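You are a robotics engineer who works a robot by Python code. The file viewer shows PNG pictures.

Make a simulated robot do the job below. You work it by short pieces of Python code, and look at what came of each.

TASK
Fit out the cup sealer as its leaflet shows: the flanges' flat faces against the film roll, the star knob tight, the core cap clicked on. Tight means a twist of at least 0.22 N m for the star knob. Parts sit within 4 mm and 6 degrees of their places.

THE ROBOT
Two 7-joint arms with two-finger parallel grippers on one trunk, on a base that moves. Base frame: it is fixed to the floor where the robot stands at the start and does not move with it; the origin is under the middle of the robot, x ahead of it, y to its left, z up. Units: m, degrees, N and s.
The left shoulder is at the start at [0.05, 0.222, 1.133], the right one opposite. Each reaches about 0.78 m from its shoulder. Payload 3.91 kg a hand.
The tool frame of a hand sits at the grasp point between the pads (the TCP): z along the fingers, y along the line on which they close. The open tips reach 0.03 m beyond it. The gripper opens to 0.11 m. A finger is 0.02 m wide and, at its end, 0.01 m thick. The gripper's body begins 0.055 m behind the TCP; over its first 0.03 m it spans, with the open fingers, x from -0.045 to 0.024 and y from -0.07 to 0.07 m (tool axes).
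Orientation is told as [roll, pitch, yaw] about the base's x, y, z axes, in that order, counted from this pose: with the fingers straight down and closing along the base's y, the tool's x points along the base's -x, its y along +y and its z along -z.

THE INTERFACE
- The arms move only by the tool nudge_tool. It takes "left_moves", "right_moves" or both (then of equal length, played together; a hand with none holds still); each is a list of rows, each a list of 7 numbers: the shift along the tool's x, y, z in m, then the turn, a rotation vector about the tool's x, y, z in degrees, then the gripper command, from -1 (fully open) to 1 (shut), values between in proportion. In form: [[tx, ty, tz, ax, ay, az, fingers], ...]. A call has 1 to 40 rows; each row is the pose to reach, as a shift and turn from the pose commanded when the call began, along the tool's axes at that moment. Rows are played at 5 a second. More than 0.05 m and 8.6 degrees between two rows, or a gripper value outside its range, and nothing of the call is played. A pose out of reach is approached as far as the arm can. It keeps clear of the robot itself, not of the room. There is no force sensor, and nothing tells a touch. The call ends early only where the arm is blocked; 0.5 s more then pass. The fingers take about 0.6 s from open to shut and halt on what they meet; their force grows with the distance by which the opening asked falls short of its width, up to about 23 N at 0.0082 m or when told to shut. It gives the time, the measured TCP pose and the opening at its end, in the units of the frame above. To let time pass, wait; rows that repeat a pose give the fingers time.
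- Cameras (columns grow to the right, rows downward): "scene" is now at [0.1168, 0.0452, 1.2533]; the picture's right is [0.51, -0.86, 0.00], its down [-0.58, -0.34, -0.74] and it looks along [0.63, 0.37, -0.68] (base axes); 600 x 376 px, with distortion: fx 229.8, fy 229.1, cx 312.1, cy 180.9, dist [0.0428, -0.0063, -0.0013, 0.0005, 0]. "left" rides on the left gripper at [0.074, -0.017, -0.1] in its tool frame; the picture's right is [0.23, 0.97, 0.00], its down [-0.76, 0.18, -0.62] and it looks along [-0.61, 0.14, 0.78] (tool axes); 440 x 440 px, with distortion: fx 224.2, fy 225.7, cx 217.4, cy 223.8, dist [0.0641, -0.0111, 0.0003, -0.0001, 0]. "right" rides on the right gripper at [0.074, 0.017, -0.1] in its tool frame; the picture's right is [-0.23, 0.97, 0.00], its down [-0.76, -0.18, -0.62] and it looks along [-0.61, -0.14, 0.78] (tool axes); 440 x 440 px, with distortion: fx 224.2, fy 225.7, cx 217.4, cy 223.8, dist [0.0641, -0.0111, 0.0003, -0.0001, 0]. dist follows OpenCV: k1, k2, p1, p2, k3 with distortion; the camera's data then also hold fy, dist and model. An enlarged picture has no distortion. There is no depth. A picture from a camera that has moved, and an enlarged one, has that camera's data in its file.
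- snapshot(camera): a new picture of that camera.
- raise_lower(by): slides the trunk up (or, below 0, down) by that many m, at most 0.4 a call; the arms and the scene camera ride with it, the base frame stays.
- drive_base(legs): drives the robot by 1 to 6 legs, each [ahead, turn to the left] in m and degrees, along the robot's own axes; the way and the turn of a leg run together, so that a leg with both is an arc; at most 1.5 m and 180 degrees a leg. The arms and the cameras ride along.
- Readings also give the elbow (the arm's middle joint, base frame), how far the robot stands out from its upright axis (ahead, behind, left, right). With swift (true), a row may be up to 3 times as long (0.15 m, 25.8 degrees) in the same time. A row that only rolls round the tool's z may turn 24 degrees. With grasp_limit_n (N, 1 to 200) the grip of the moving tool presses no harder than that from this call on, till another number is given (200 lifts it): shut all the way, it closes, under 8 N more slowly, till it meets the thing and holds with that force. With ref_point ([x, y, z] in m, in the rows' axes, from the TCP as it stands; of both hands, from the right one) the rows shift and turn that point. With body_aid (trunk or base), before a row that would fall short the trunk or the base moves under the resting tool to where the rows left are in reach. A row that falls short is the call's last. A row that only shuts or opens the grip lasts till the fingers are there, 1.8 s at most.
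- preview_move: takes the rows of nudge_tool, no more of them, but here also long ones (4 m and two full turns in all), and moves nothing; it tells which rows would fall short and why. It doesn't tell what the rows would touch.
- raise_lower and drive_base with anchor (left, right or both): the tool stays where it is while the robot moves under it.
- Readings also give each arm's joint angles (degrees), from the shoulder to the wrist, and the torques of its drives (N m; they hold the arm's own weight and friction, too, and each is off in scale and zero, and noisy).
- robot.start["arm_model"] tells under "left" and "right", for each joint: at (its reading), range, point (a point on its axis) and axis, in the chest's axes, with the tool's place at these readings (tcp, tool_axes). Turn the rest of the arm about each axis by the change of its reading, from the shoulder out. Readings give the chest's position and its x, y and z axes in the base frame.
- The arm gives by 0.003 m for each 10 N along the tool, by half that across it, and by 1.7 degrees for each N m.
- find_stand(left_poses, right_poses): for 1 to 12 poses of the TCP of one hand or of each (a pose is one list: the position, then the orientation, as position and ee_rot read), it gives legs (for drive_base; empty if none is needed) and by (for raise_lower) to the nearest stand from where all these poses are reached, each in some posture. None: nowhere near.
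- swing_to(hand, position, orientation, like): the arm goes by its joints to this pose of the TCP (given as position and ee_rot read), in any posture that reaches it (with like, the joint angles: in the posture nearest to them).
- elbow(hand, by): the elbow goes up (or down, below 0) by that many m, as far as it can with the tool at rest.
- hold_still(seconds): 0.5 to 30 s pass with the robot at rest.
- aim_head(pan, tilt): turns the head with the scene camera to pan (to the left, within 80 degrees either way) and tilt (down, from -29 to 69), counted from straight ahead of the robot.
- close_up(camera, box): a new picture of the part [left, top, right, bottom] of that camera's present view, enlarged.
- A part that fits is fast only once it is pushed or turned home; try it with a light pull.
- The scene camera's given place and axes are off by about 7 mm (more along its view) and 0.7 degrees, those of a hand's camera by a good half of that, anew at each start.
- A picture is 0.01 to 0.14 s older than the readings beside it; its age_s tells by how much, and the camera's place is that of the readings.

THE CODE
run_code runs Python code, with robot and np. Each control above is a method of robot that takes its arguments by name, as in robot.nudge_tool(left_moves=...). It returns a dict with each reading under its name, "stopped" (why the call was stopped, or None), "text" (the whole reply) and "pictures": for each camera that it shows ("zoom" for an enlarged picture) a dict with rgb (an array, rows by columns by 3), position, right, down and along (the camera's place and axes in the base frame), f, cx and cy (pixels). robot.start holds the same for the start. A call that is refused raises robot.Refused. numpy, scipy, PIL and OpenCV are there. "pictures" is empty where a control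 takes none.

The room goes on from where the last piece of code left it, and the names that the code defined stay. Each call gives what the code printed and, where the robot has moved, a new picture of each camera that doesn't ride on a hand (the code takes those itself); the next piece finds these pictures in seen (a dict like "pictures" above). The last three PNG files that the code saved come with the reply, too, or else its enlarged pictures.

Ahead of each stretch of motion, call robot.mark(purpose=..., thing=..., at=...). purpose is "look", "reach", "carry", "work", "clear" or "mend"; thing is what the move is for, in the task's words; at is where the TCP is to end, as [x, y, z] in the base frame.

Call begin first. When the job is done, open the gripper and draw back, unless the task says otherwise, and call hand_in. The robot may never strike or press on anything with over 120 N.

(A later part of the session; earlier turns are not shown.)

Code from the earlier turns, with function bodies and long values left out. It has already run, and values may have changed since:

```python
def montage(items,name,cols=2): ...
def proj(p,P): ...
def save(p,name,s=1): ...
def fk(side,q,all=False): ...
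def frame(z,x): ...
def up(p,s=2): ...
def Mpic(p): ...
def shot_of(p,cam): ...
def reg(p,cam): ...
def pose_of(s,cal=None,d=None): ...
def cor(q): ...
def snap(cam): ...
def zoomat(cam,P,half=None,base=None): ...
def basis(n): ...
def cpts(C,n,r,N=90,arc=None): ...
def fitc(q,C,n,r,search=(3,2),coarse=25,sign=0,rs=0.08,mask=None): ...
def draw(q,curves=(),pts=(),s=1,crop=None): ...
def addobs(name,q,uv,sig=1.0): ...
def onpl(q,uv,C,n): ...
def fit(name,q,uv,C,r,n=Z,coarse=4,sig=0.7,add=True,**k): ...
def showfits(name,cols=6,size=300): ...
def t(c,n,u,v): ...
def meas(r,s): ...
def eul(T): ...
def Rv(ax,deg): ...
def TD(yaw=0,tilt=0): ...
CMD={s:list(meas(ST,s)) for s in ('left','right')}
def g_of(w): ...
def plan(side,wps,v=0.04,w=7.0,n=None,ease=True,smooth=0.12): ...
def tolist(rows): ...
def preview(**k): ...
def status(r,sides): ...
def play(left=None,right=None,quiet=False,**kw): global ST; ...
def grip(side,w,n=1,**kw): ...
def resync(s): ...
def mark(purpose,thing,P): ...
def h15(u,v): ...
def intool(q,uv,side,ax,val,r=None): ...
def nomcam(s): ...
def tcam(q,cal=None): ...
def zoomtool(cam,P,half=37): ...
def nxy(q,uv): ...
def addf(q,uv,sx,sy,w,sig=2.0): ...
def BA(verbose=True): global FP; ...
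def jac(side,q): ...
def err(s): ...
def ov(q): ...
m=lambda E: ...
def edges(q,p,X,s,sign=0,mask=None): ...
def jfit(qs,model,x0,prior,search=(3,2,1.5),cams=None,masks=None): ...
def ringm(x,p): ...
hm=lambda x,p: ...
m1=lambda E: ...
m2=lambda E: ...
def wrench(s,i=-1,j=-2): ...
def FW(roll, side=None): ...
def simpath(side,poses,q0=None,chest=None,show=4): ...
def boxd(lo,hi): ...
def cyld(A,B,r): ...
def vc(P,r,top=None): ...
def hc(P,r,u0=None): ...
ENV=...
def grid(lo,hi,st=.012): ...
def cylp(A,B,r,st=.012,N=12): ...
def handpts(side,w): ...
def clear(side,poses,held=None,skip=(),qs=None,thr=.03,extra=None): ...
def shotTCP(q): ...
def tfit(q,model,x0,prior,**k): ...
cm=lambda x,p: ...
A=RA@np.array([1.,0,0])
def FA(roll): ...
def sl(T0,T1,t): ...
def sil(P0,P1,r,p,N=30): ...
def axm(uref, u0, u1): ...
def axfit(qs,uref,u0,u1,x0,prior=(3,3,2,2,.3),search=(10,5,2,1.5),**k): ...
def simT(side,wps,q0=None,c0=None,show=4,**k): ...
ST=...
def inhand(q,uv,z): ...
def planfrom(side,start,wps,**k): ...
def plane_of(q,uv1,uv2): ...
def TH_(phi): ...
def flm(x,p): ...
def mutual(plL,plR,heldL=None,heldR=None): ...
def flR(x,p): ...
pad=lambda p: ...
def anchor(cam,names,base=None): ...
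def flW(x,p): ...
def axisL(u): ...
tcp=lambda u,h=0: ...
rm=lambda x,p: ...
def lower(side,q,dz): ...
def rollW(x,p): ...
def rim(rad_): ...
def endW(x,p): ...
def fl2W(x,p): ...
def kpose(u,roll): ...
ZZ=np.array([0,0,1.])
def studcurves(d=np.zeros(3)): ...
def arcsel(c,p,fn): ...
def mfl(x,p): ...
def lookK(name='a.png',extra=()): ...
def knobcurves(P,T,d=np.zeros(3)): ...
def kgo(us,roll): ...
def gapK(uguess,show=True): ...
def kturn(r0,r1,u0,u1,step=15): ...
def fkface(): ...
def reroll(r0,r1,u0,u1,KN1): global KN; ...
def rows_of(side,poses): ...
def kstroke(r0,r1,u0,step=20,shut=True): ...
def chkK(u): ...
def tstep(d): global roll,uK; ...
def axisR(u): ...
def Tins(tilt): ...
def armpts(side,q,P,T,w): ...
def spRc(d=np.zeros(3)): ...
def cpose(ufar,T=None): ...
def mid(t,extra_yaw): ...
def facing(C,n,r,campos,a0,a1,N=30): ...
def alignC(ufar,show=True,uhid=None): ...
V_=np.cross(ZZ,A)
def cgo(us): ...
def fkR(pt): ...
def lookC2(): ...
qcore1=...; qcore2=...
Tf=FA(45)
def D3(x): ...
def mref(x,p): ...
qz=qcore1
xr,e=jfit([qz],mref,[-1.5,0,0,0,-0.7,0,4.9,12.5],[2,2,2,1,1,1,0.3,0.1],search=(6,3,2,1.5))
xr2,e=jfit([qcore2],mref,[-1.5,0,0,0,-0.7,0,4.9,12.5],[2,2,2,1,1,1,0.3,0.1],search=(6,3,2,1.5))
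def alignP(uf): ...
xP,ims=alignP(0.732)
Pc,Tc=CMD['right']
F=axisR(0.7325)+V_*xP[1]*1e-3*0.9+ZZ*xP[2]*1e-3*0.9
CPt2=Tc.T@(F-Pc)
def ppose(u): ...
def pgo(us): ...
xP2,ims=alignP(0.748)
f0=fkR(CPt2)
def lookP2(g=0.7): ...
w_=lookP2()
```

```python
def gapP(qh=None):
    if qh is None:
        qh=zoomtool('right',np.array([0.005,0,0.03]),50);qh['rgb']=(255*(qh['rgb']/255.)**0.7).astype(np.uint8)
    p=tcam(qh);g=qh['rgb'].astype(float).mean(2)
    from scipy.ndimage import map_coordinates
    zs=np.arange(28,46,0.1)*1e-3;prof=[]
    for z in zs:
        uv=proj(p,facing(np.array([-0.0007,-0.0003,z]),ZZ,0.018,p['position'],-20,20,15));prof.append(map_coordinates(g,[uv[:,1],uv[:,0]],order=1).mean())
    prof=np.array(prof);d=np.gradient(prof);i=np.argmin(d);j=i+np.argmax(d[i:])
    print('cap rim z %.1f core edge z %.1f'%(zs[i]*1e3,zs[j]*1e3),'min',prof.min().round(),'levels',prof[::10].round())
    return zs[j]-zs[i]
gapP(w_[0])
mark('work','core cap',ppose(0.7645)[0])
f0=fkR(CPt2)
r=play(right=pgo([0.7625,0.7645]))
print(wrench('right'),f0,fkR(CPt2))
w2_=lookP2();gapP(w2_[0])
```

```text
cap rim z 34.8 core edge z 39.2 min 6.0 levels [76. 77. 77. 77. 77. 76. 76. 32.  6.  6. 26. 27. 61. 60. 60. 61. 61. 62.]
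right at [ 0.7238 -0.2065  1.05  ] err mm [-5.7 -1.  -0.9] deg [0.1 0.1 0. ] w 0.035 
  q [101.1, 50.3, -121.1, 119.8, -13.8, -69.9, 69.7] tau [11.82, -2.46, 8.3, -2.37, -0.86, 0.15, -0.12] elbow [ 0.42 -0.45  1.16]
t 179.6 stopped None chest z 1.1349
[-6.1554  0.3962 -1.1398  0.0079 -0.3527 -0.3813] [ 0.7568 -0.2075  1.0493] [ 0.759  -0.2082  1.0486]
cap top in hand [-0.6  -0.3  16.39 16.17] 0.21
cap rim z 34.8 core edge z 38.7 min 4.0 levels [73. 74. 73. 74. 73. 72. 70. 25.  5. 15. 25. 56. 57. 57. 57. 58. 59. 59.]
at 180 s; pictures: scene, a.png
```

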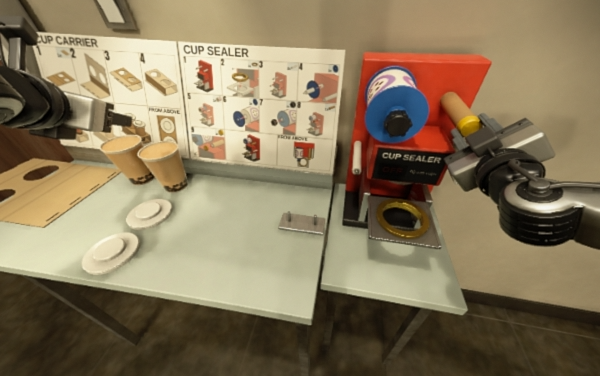

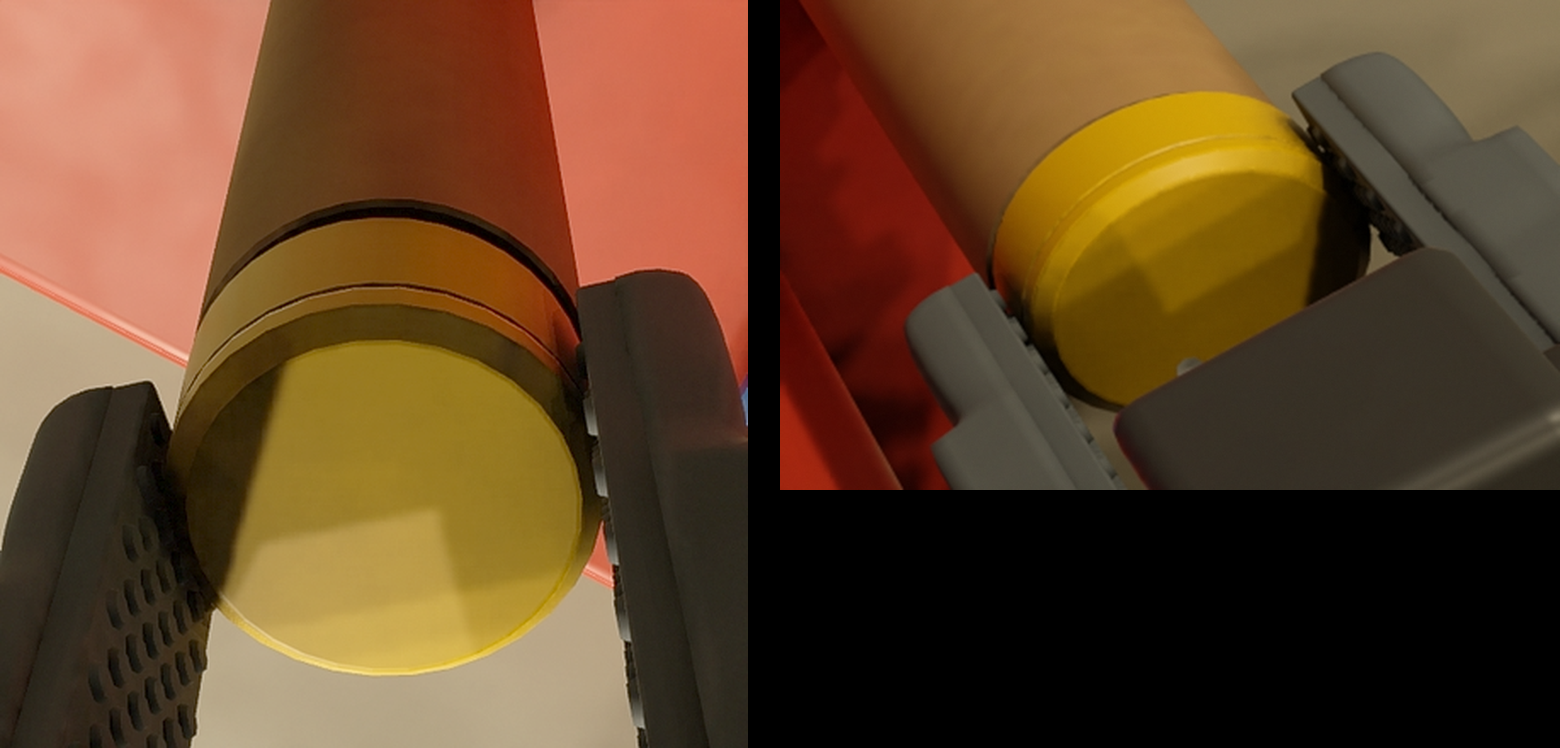

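```python
mark('work','core cap',ppose(0.769)[0])
f0=fkR(CPt2)
r=play(right=pgo([0.767,0.769]))
print(wrench('right'),wrench('right',-1,-4),f0,fkR(CPt2))
w3_=lookP2();gapP(w3_[0])
```

```text
right at [ 0.7263 -0.206   1.0489] err mm [-7.7 -0.5 -2. ] deg [ 0.1  0.  -0. ] w 0.035 
  q [101.7, 49.6, -122.0, 119.0, -13.8, -69.8, 70.6] tau [12.38, -2.45, 7.36, -3.42, -0.79, 0.38, -0.04] elbow [ 0.42 -0.44  1.16]
t 180.6 stopped None chest z 1.1366
[-4.3726  1.2543  1.0157 -0.0729  0.0539 -0.4482] [-18.7982   0.8811   0.0519   0.0155  -0.2943  -0.9225] [ 0.759  -0.2082  1.0486] [ 0.7622 -0.2082  1.0481]
cap top in hand [-0.36 -0.35 13.55 16.18] 0.2
cap rim z 32.5 core edge z 36.4 min 6.0 levels [73. 73. 71. 71. 76.  8.  7. 26. 24. 59. 57. 57. 57. 58. 58. 58. 58. 58.]
at 181 s; pictures: scene, a.png
```

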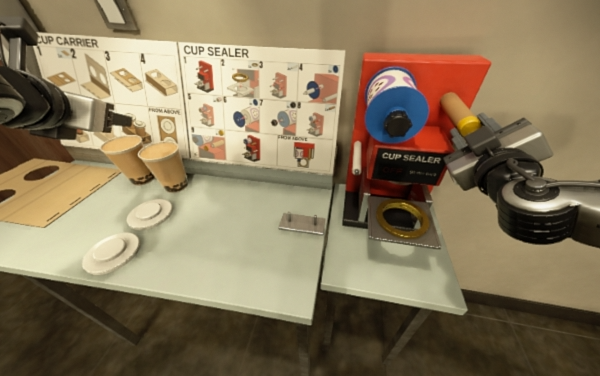

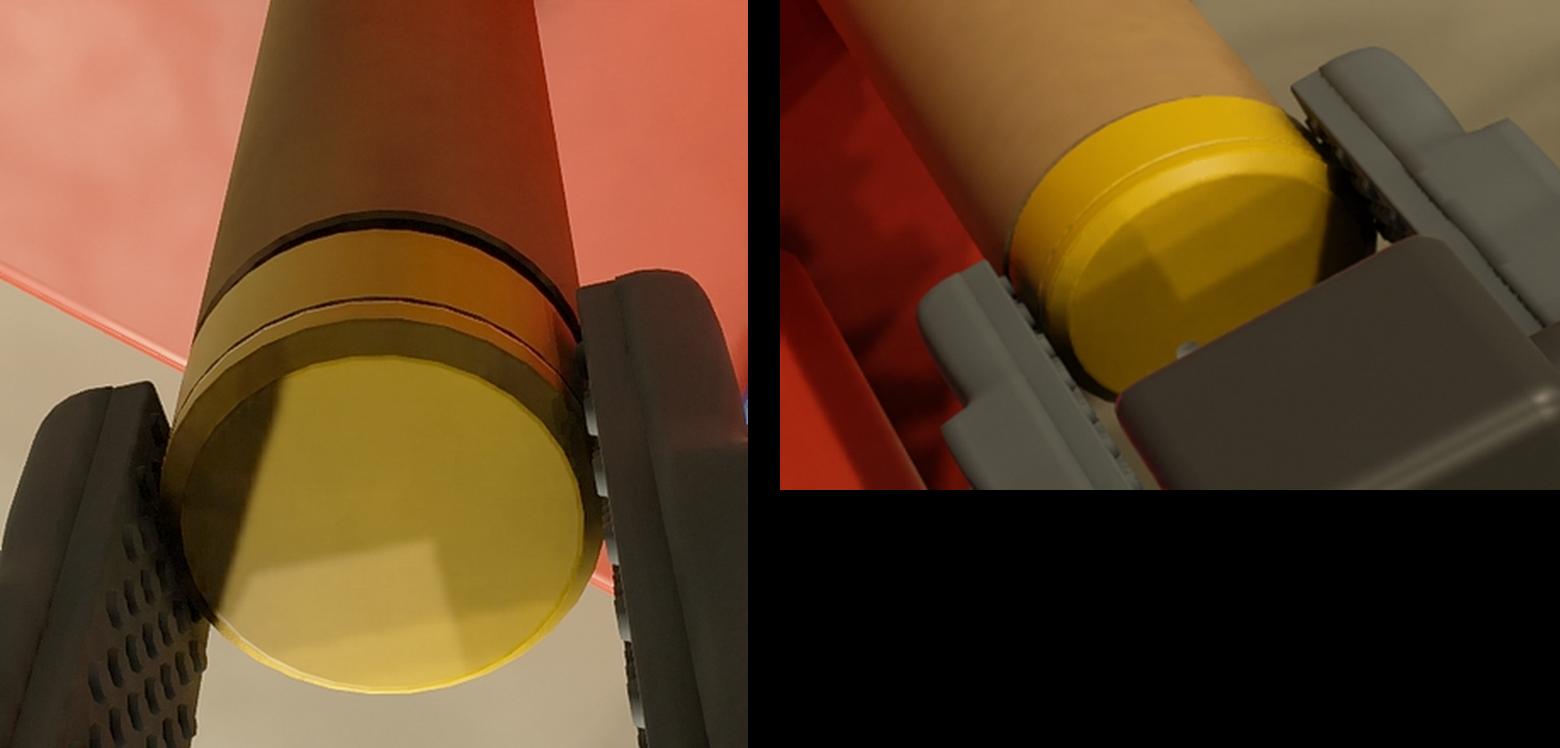

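```python
mark('work','core cap',ppose(0.7578)[0])
f0=fkR(CPt2)
r=play(right=pgo([0.763,0.7595,0.7578]))
print(wrench('right',-1,-5),f0,fkR(CPt2))
w4_=lookP2();gapP(w4_[0])
```

```text
right at [ 0.7263 -0.2061  1.049 ] err mm [ 3.5 -0.5 -1.9] deg [ 0.  0. -0.] w 0.035 
  q [101.6, 50.1, -121.8, 119.7, -14.0, -70.1, 70.2] tau [10.64, -0.65, 6.02, 2.47, -0.56, -0.21, -0.14] elbow [ 0.42 -0.45  1.16]
t 181.4 stopped None chest z 1.1363
[ 9.2708  6.441  -2.9234  0.1172 -0.8543 -1.2851] [ 0.7622 -0.2082  1.0481] [ 0.7593 -0.2089  1.0491]
cap top in hand [-0.4  -0.35 13.58 16.18] 0.23
cap rim z 32.5 core edge z 36.4 min 5.0 levels [70. 71. 70. 69. 74.  7.  5. 24. 23. 57. 55. 55. 55. 56. 56. 56. 56. 56.]
at 181 s; pictures: scene, a.png
```

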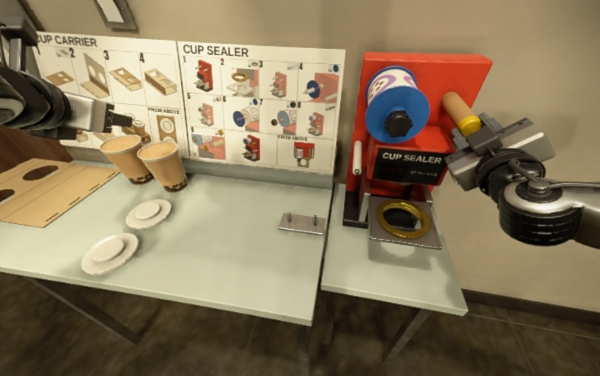

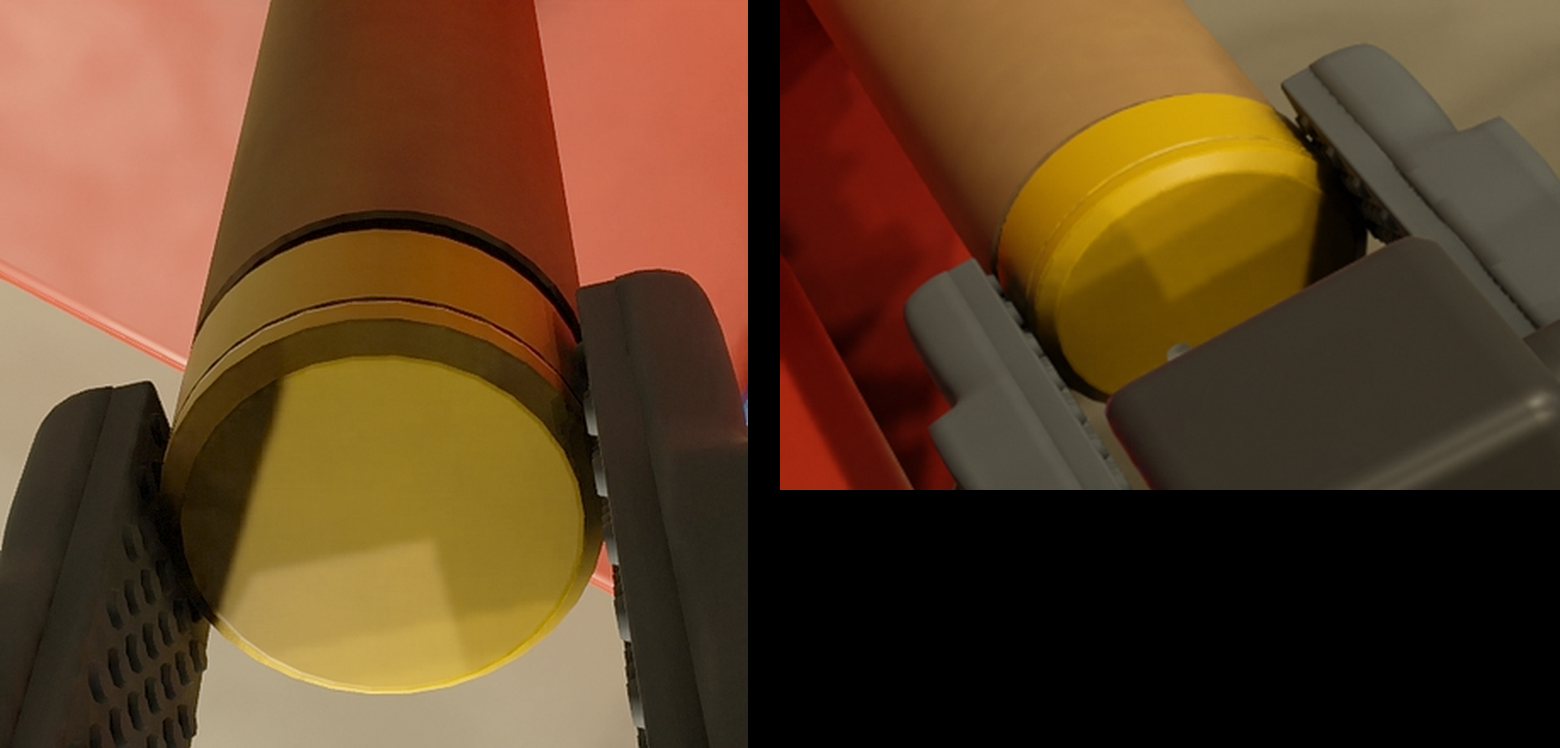

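```python
p=cor(qcore1);d=D3(xr[:3])
def m2(x,p):
    dd=d+V_*x[6]*1e-3+ZZ*x[7]*1e-3
    return [facing(axisR(x[0]*1e-3)+dd-ZZ*0.00076,A,0.018,p['position'],-85,85),
            cpts(axisR(x[1]*1e-3)+dd-ZZ*0.00076,A,x[2]*1e-3,70),
            facing(axisR(x[3]*1e-3)+dd,A,x[4]*1e-3,p['position'],-130,130,50),
            cpts(axisR(x[5]*1e-3)+dd,A,0.0033,30)]
x,e=jfit([qcore1],m2,[759.5,758.7,17.2,758,10.6,744.6,0,0],[1,1,.5,1.5,1,1,0.05,0.5],search=(2,1.5,1.0));print(x.round(2),e)
im=draw(qcore1,[proj(p,c) for c in m2(x,p)],s=6);c=(proj(p,axisR(0.756)+d)[0]*6).astype(int)
raw=draw(qcore1,[],s=6)
montage([im[c[1]-330:c[1]+330,c[0]-440:c[0]+440],raw[c[1]-330:c[1]+330,c[0]-440:c[0]+440]],'a.png',cols=1)
_=snap('right')
```

```text
[759.13 758.6   17.49 757.61  10.26 744.66   0.    -0.  ] 0.13186157143447655
at 181 s; pictures: a.png
```

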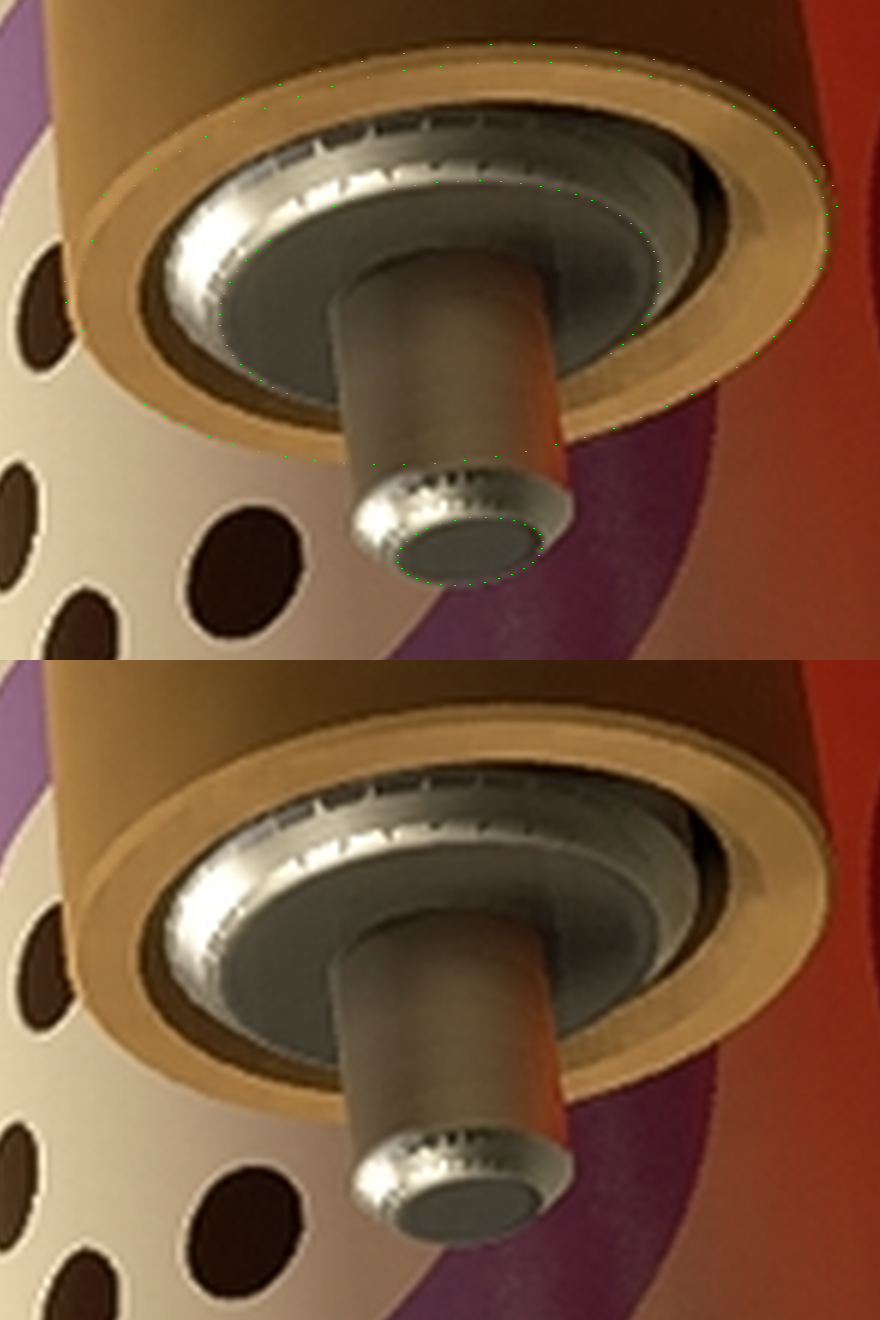

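```python
Pn=ppose(0.7604)[0]
Tend=Rv([0,0,1],25)@Tf
wr=[(Pn-A*0.05,Tf,0.066),((0.645,-0.26,1.06),sl(Tf,Tend,0.5),0.066),((0.62,-0.35,1.07),Tend,0.066)]
pz=[(Pn,Tf,0.0),(Pn,Tf,0.066)]+planfrom('right',(Pn,Tf,0.066),wr,v=0.035)
qz_=np.array(simpath('right',pz,show=0));print(len(pz),qz_.max(0).round(),qz_.min(0).round())
ENV['capOn']=cyld(axisR(0.7395),axisR(0.7576),0.018)
clear('right',pz[2:],qs=qz_[2:],thr=0.04)
r=robot.preview_move(right_moves=tolist(rows_of('right',pz)));print(r['text'][:200])
if 'every row' in r['text']:
    mark('clear','core cap',pz[-1][0])
    r=play(right=pz)
    b=snap('right');save(b,'b.png',2)
    z1=zoomat('scene',np.array([0.78,-0.13,1.05]),75);z2=zoomat('scene',np.array([0.74,-0.13,0.88]),75)
    z3=zoomat('right',axisR(0.76),40);z4=zoomat('right',axisL(0.79),70)
    montage([draw(z1,[],s=1.3),draw(z2,[],s=1.3),draw(z3,[],s=1.6),draw(z4,[],s=1.6)],'a.png')
```

```text
10 [ 140.  110. -122.  134.  -14.    6.   82.] [ 102.   50. -143.  119.  -50.  -73.   68.]
clearance mm: [(14, 'fing', 'capOn', 0), (20, 'fing', 'coreOn', 0), (26, 'fing', 'spR', 0), (28, 'fing', 'studR', 0), (32, 'fing', 'box', 0)]
every row is in reach
right at [ 0.62   -0.3485  1.068 ] err mm [ 0.   1.5 -2. ] deg [-0.2  0.1 -0.1] w 0.0661 
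  q [141.7, 111.3, -144.3, 123.3, -60.5, 7.9, 89.3] tau [3.61, -8.04, 6.96, 2.13, 0.02, -0.75, -0.06] elbow [ 0.17 -0.51  1.05]
t 184.3 stopped None chest z 1.135
at 184 s; pictures: scene, b.png, a.png
```

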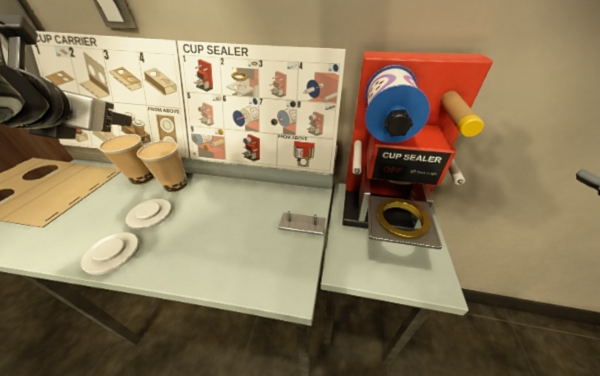

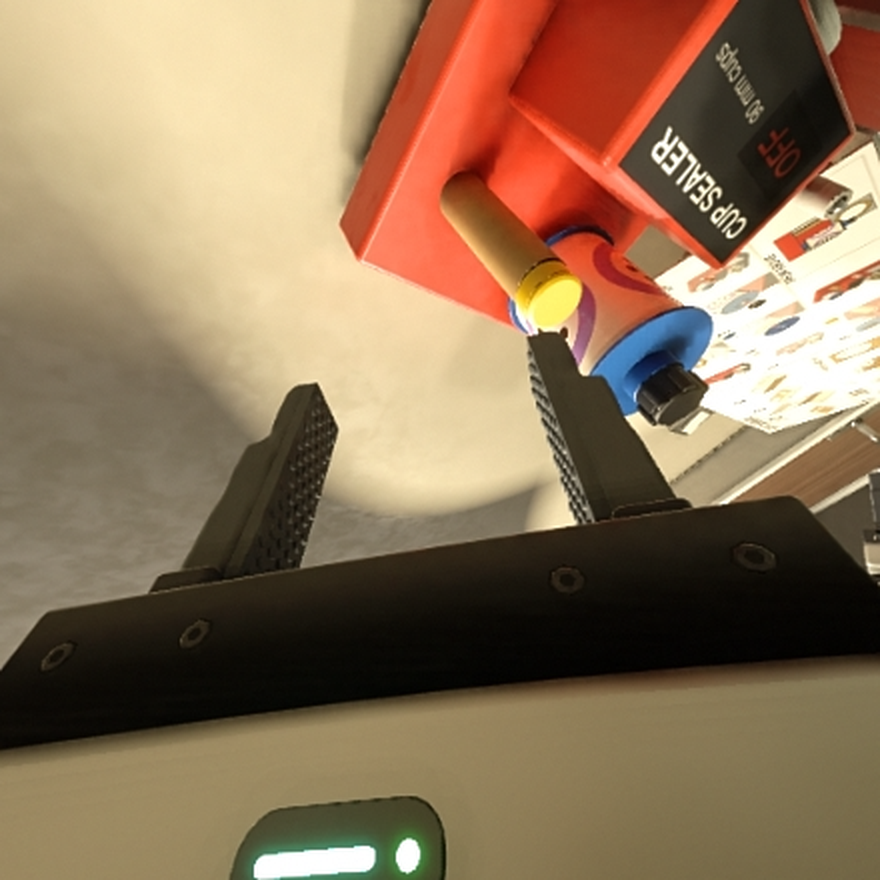

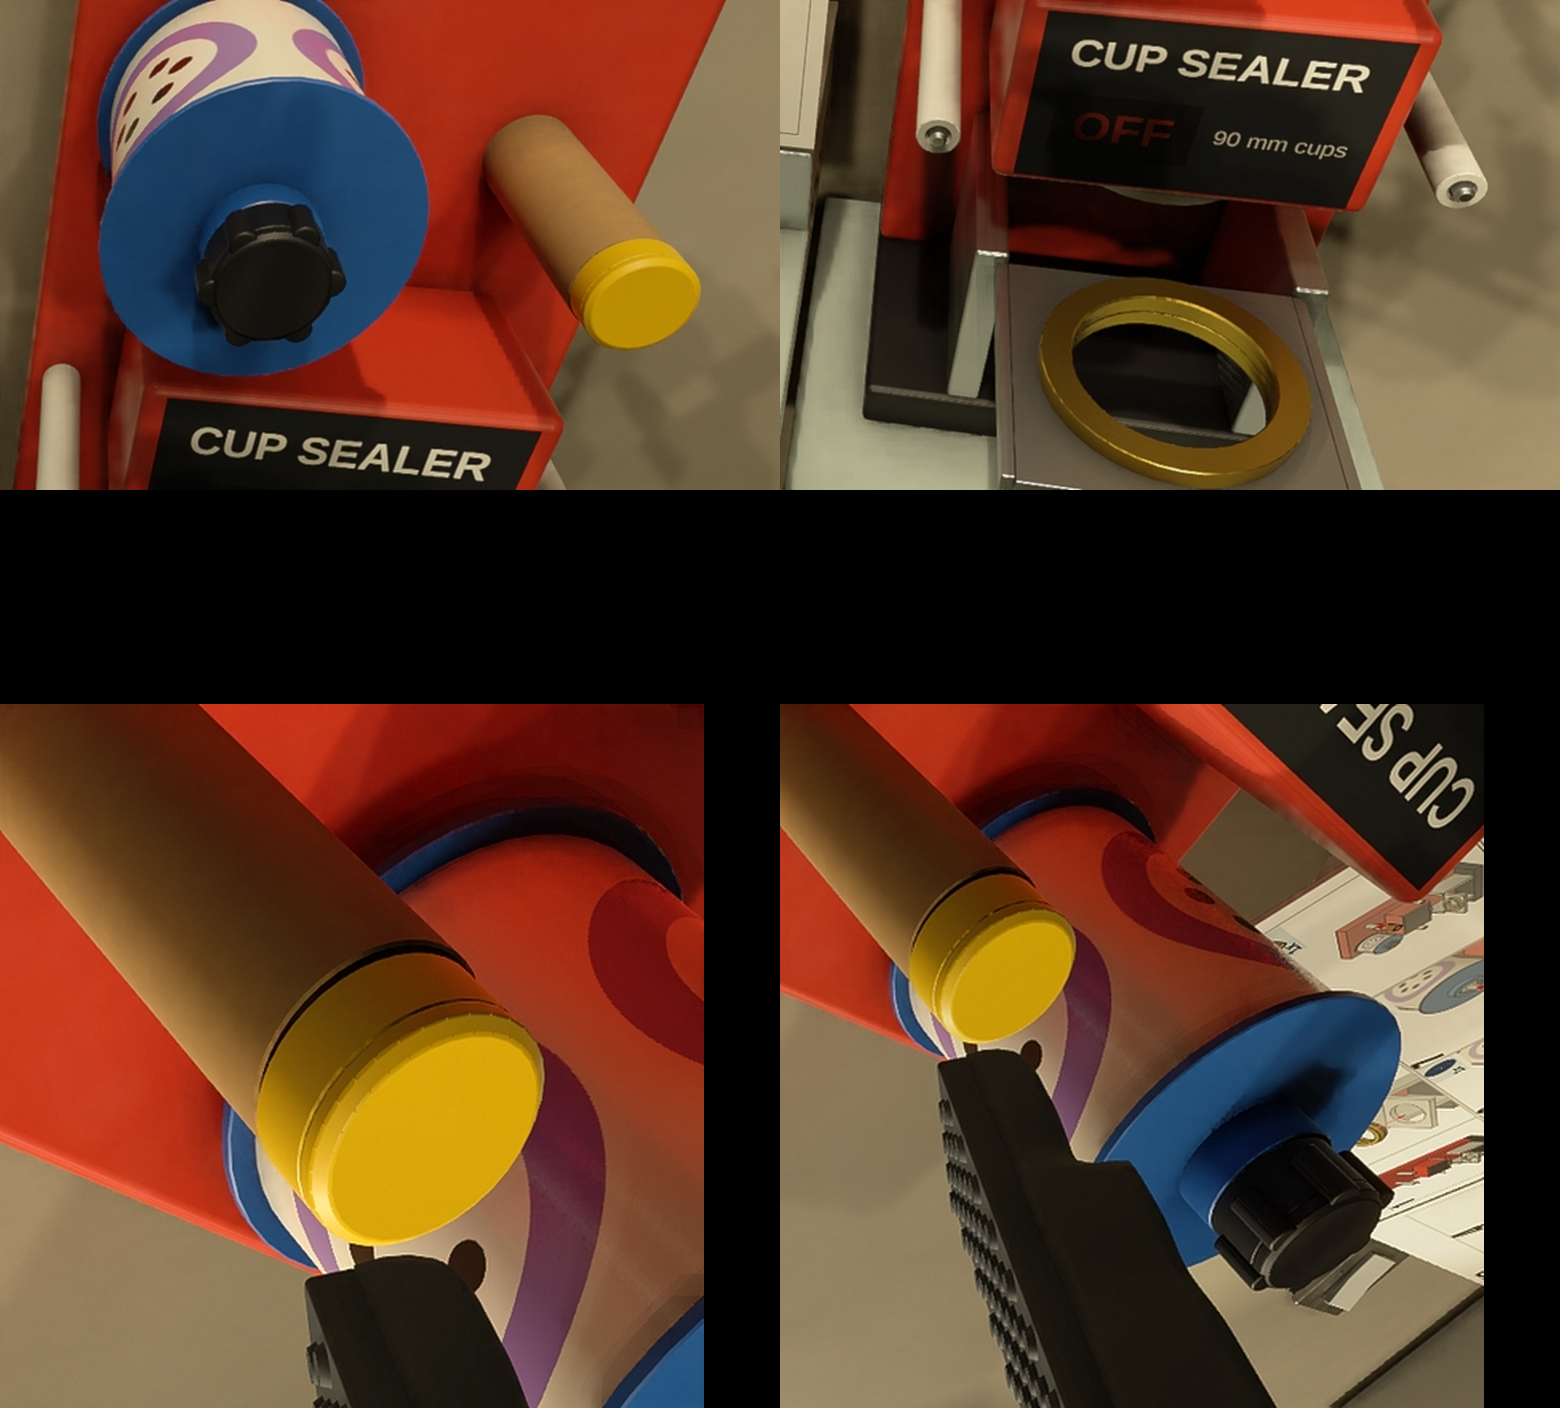

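```python
za=robot.close_up(camera='scene',box=[278,133,328,165])['pictures']['zoom']
zb=robot.close_up(camera='scene',box=[222,130,278,165])['pictures']['zoom']
zc=robot.close_up(camera='scene',box=[222,42,292,86])['pictures']['zoom']
zd=robot.close_up(camera='scene',box=[268,45,342,92])['pictures']['zoom']
ze=robot.close_up(camera='scene',box=[355,185,455,248])['pictures']['zoom']
zf=robot.close_up(camera='scene',box=[340,125,478,195])['pictures']['zoom']
montage([z['rgb'] for z in (za,zb,zc,zd,ze,zf)],'a.png')
print(ST['left_gripper_width'],ST['right_gripper_width'])
```

```text
0.066 0.0661
at 184 s; pictures: a.png
```

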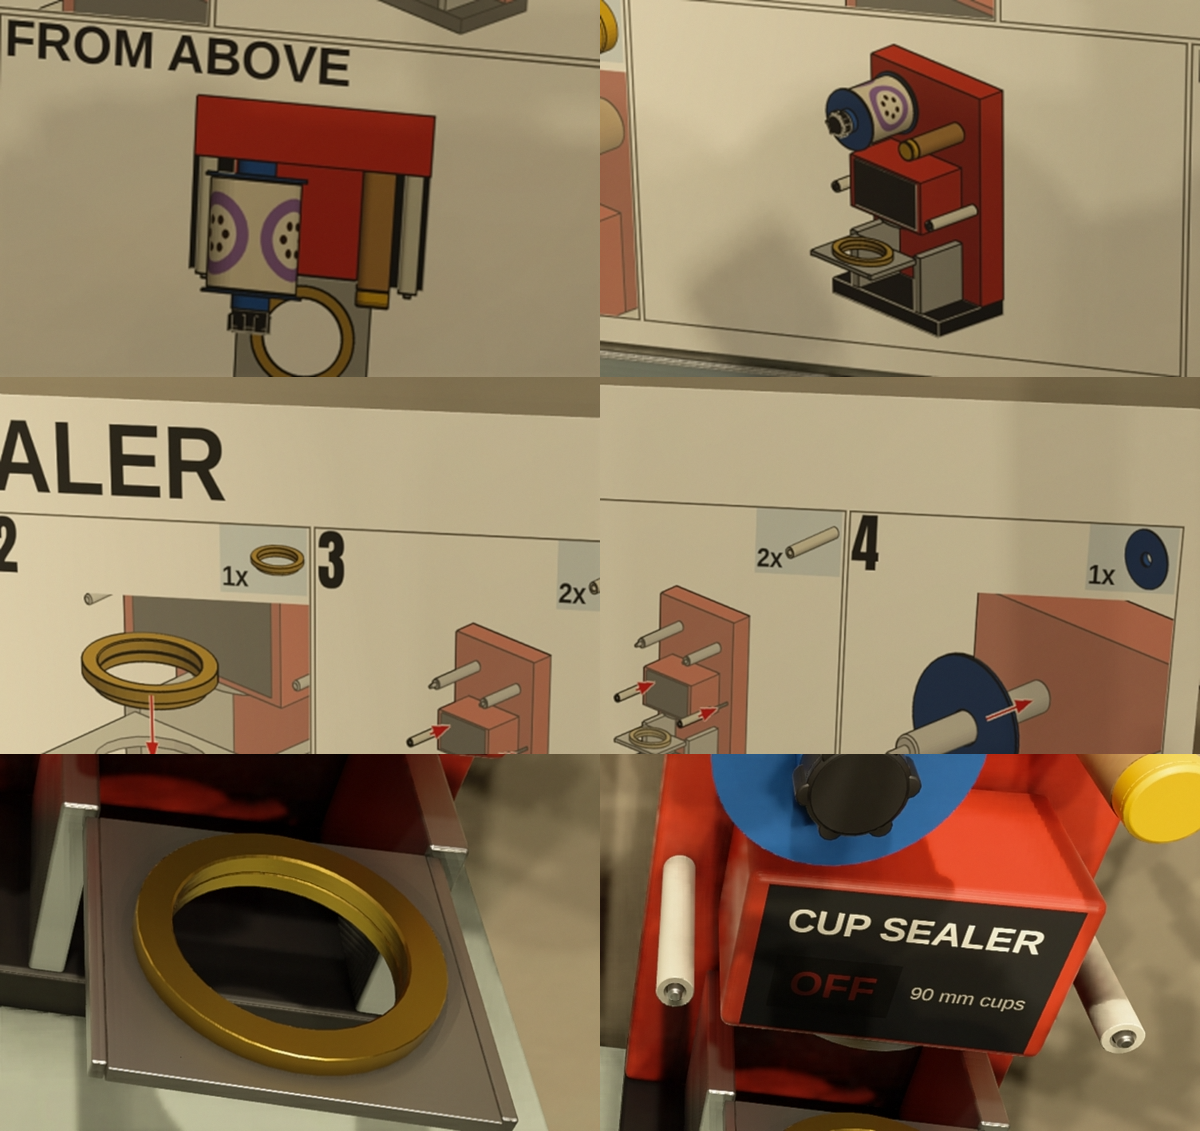

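Request:
hand_in()

```text
Handed in.
```

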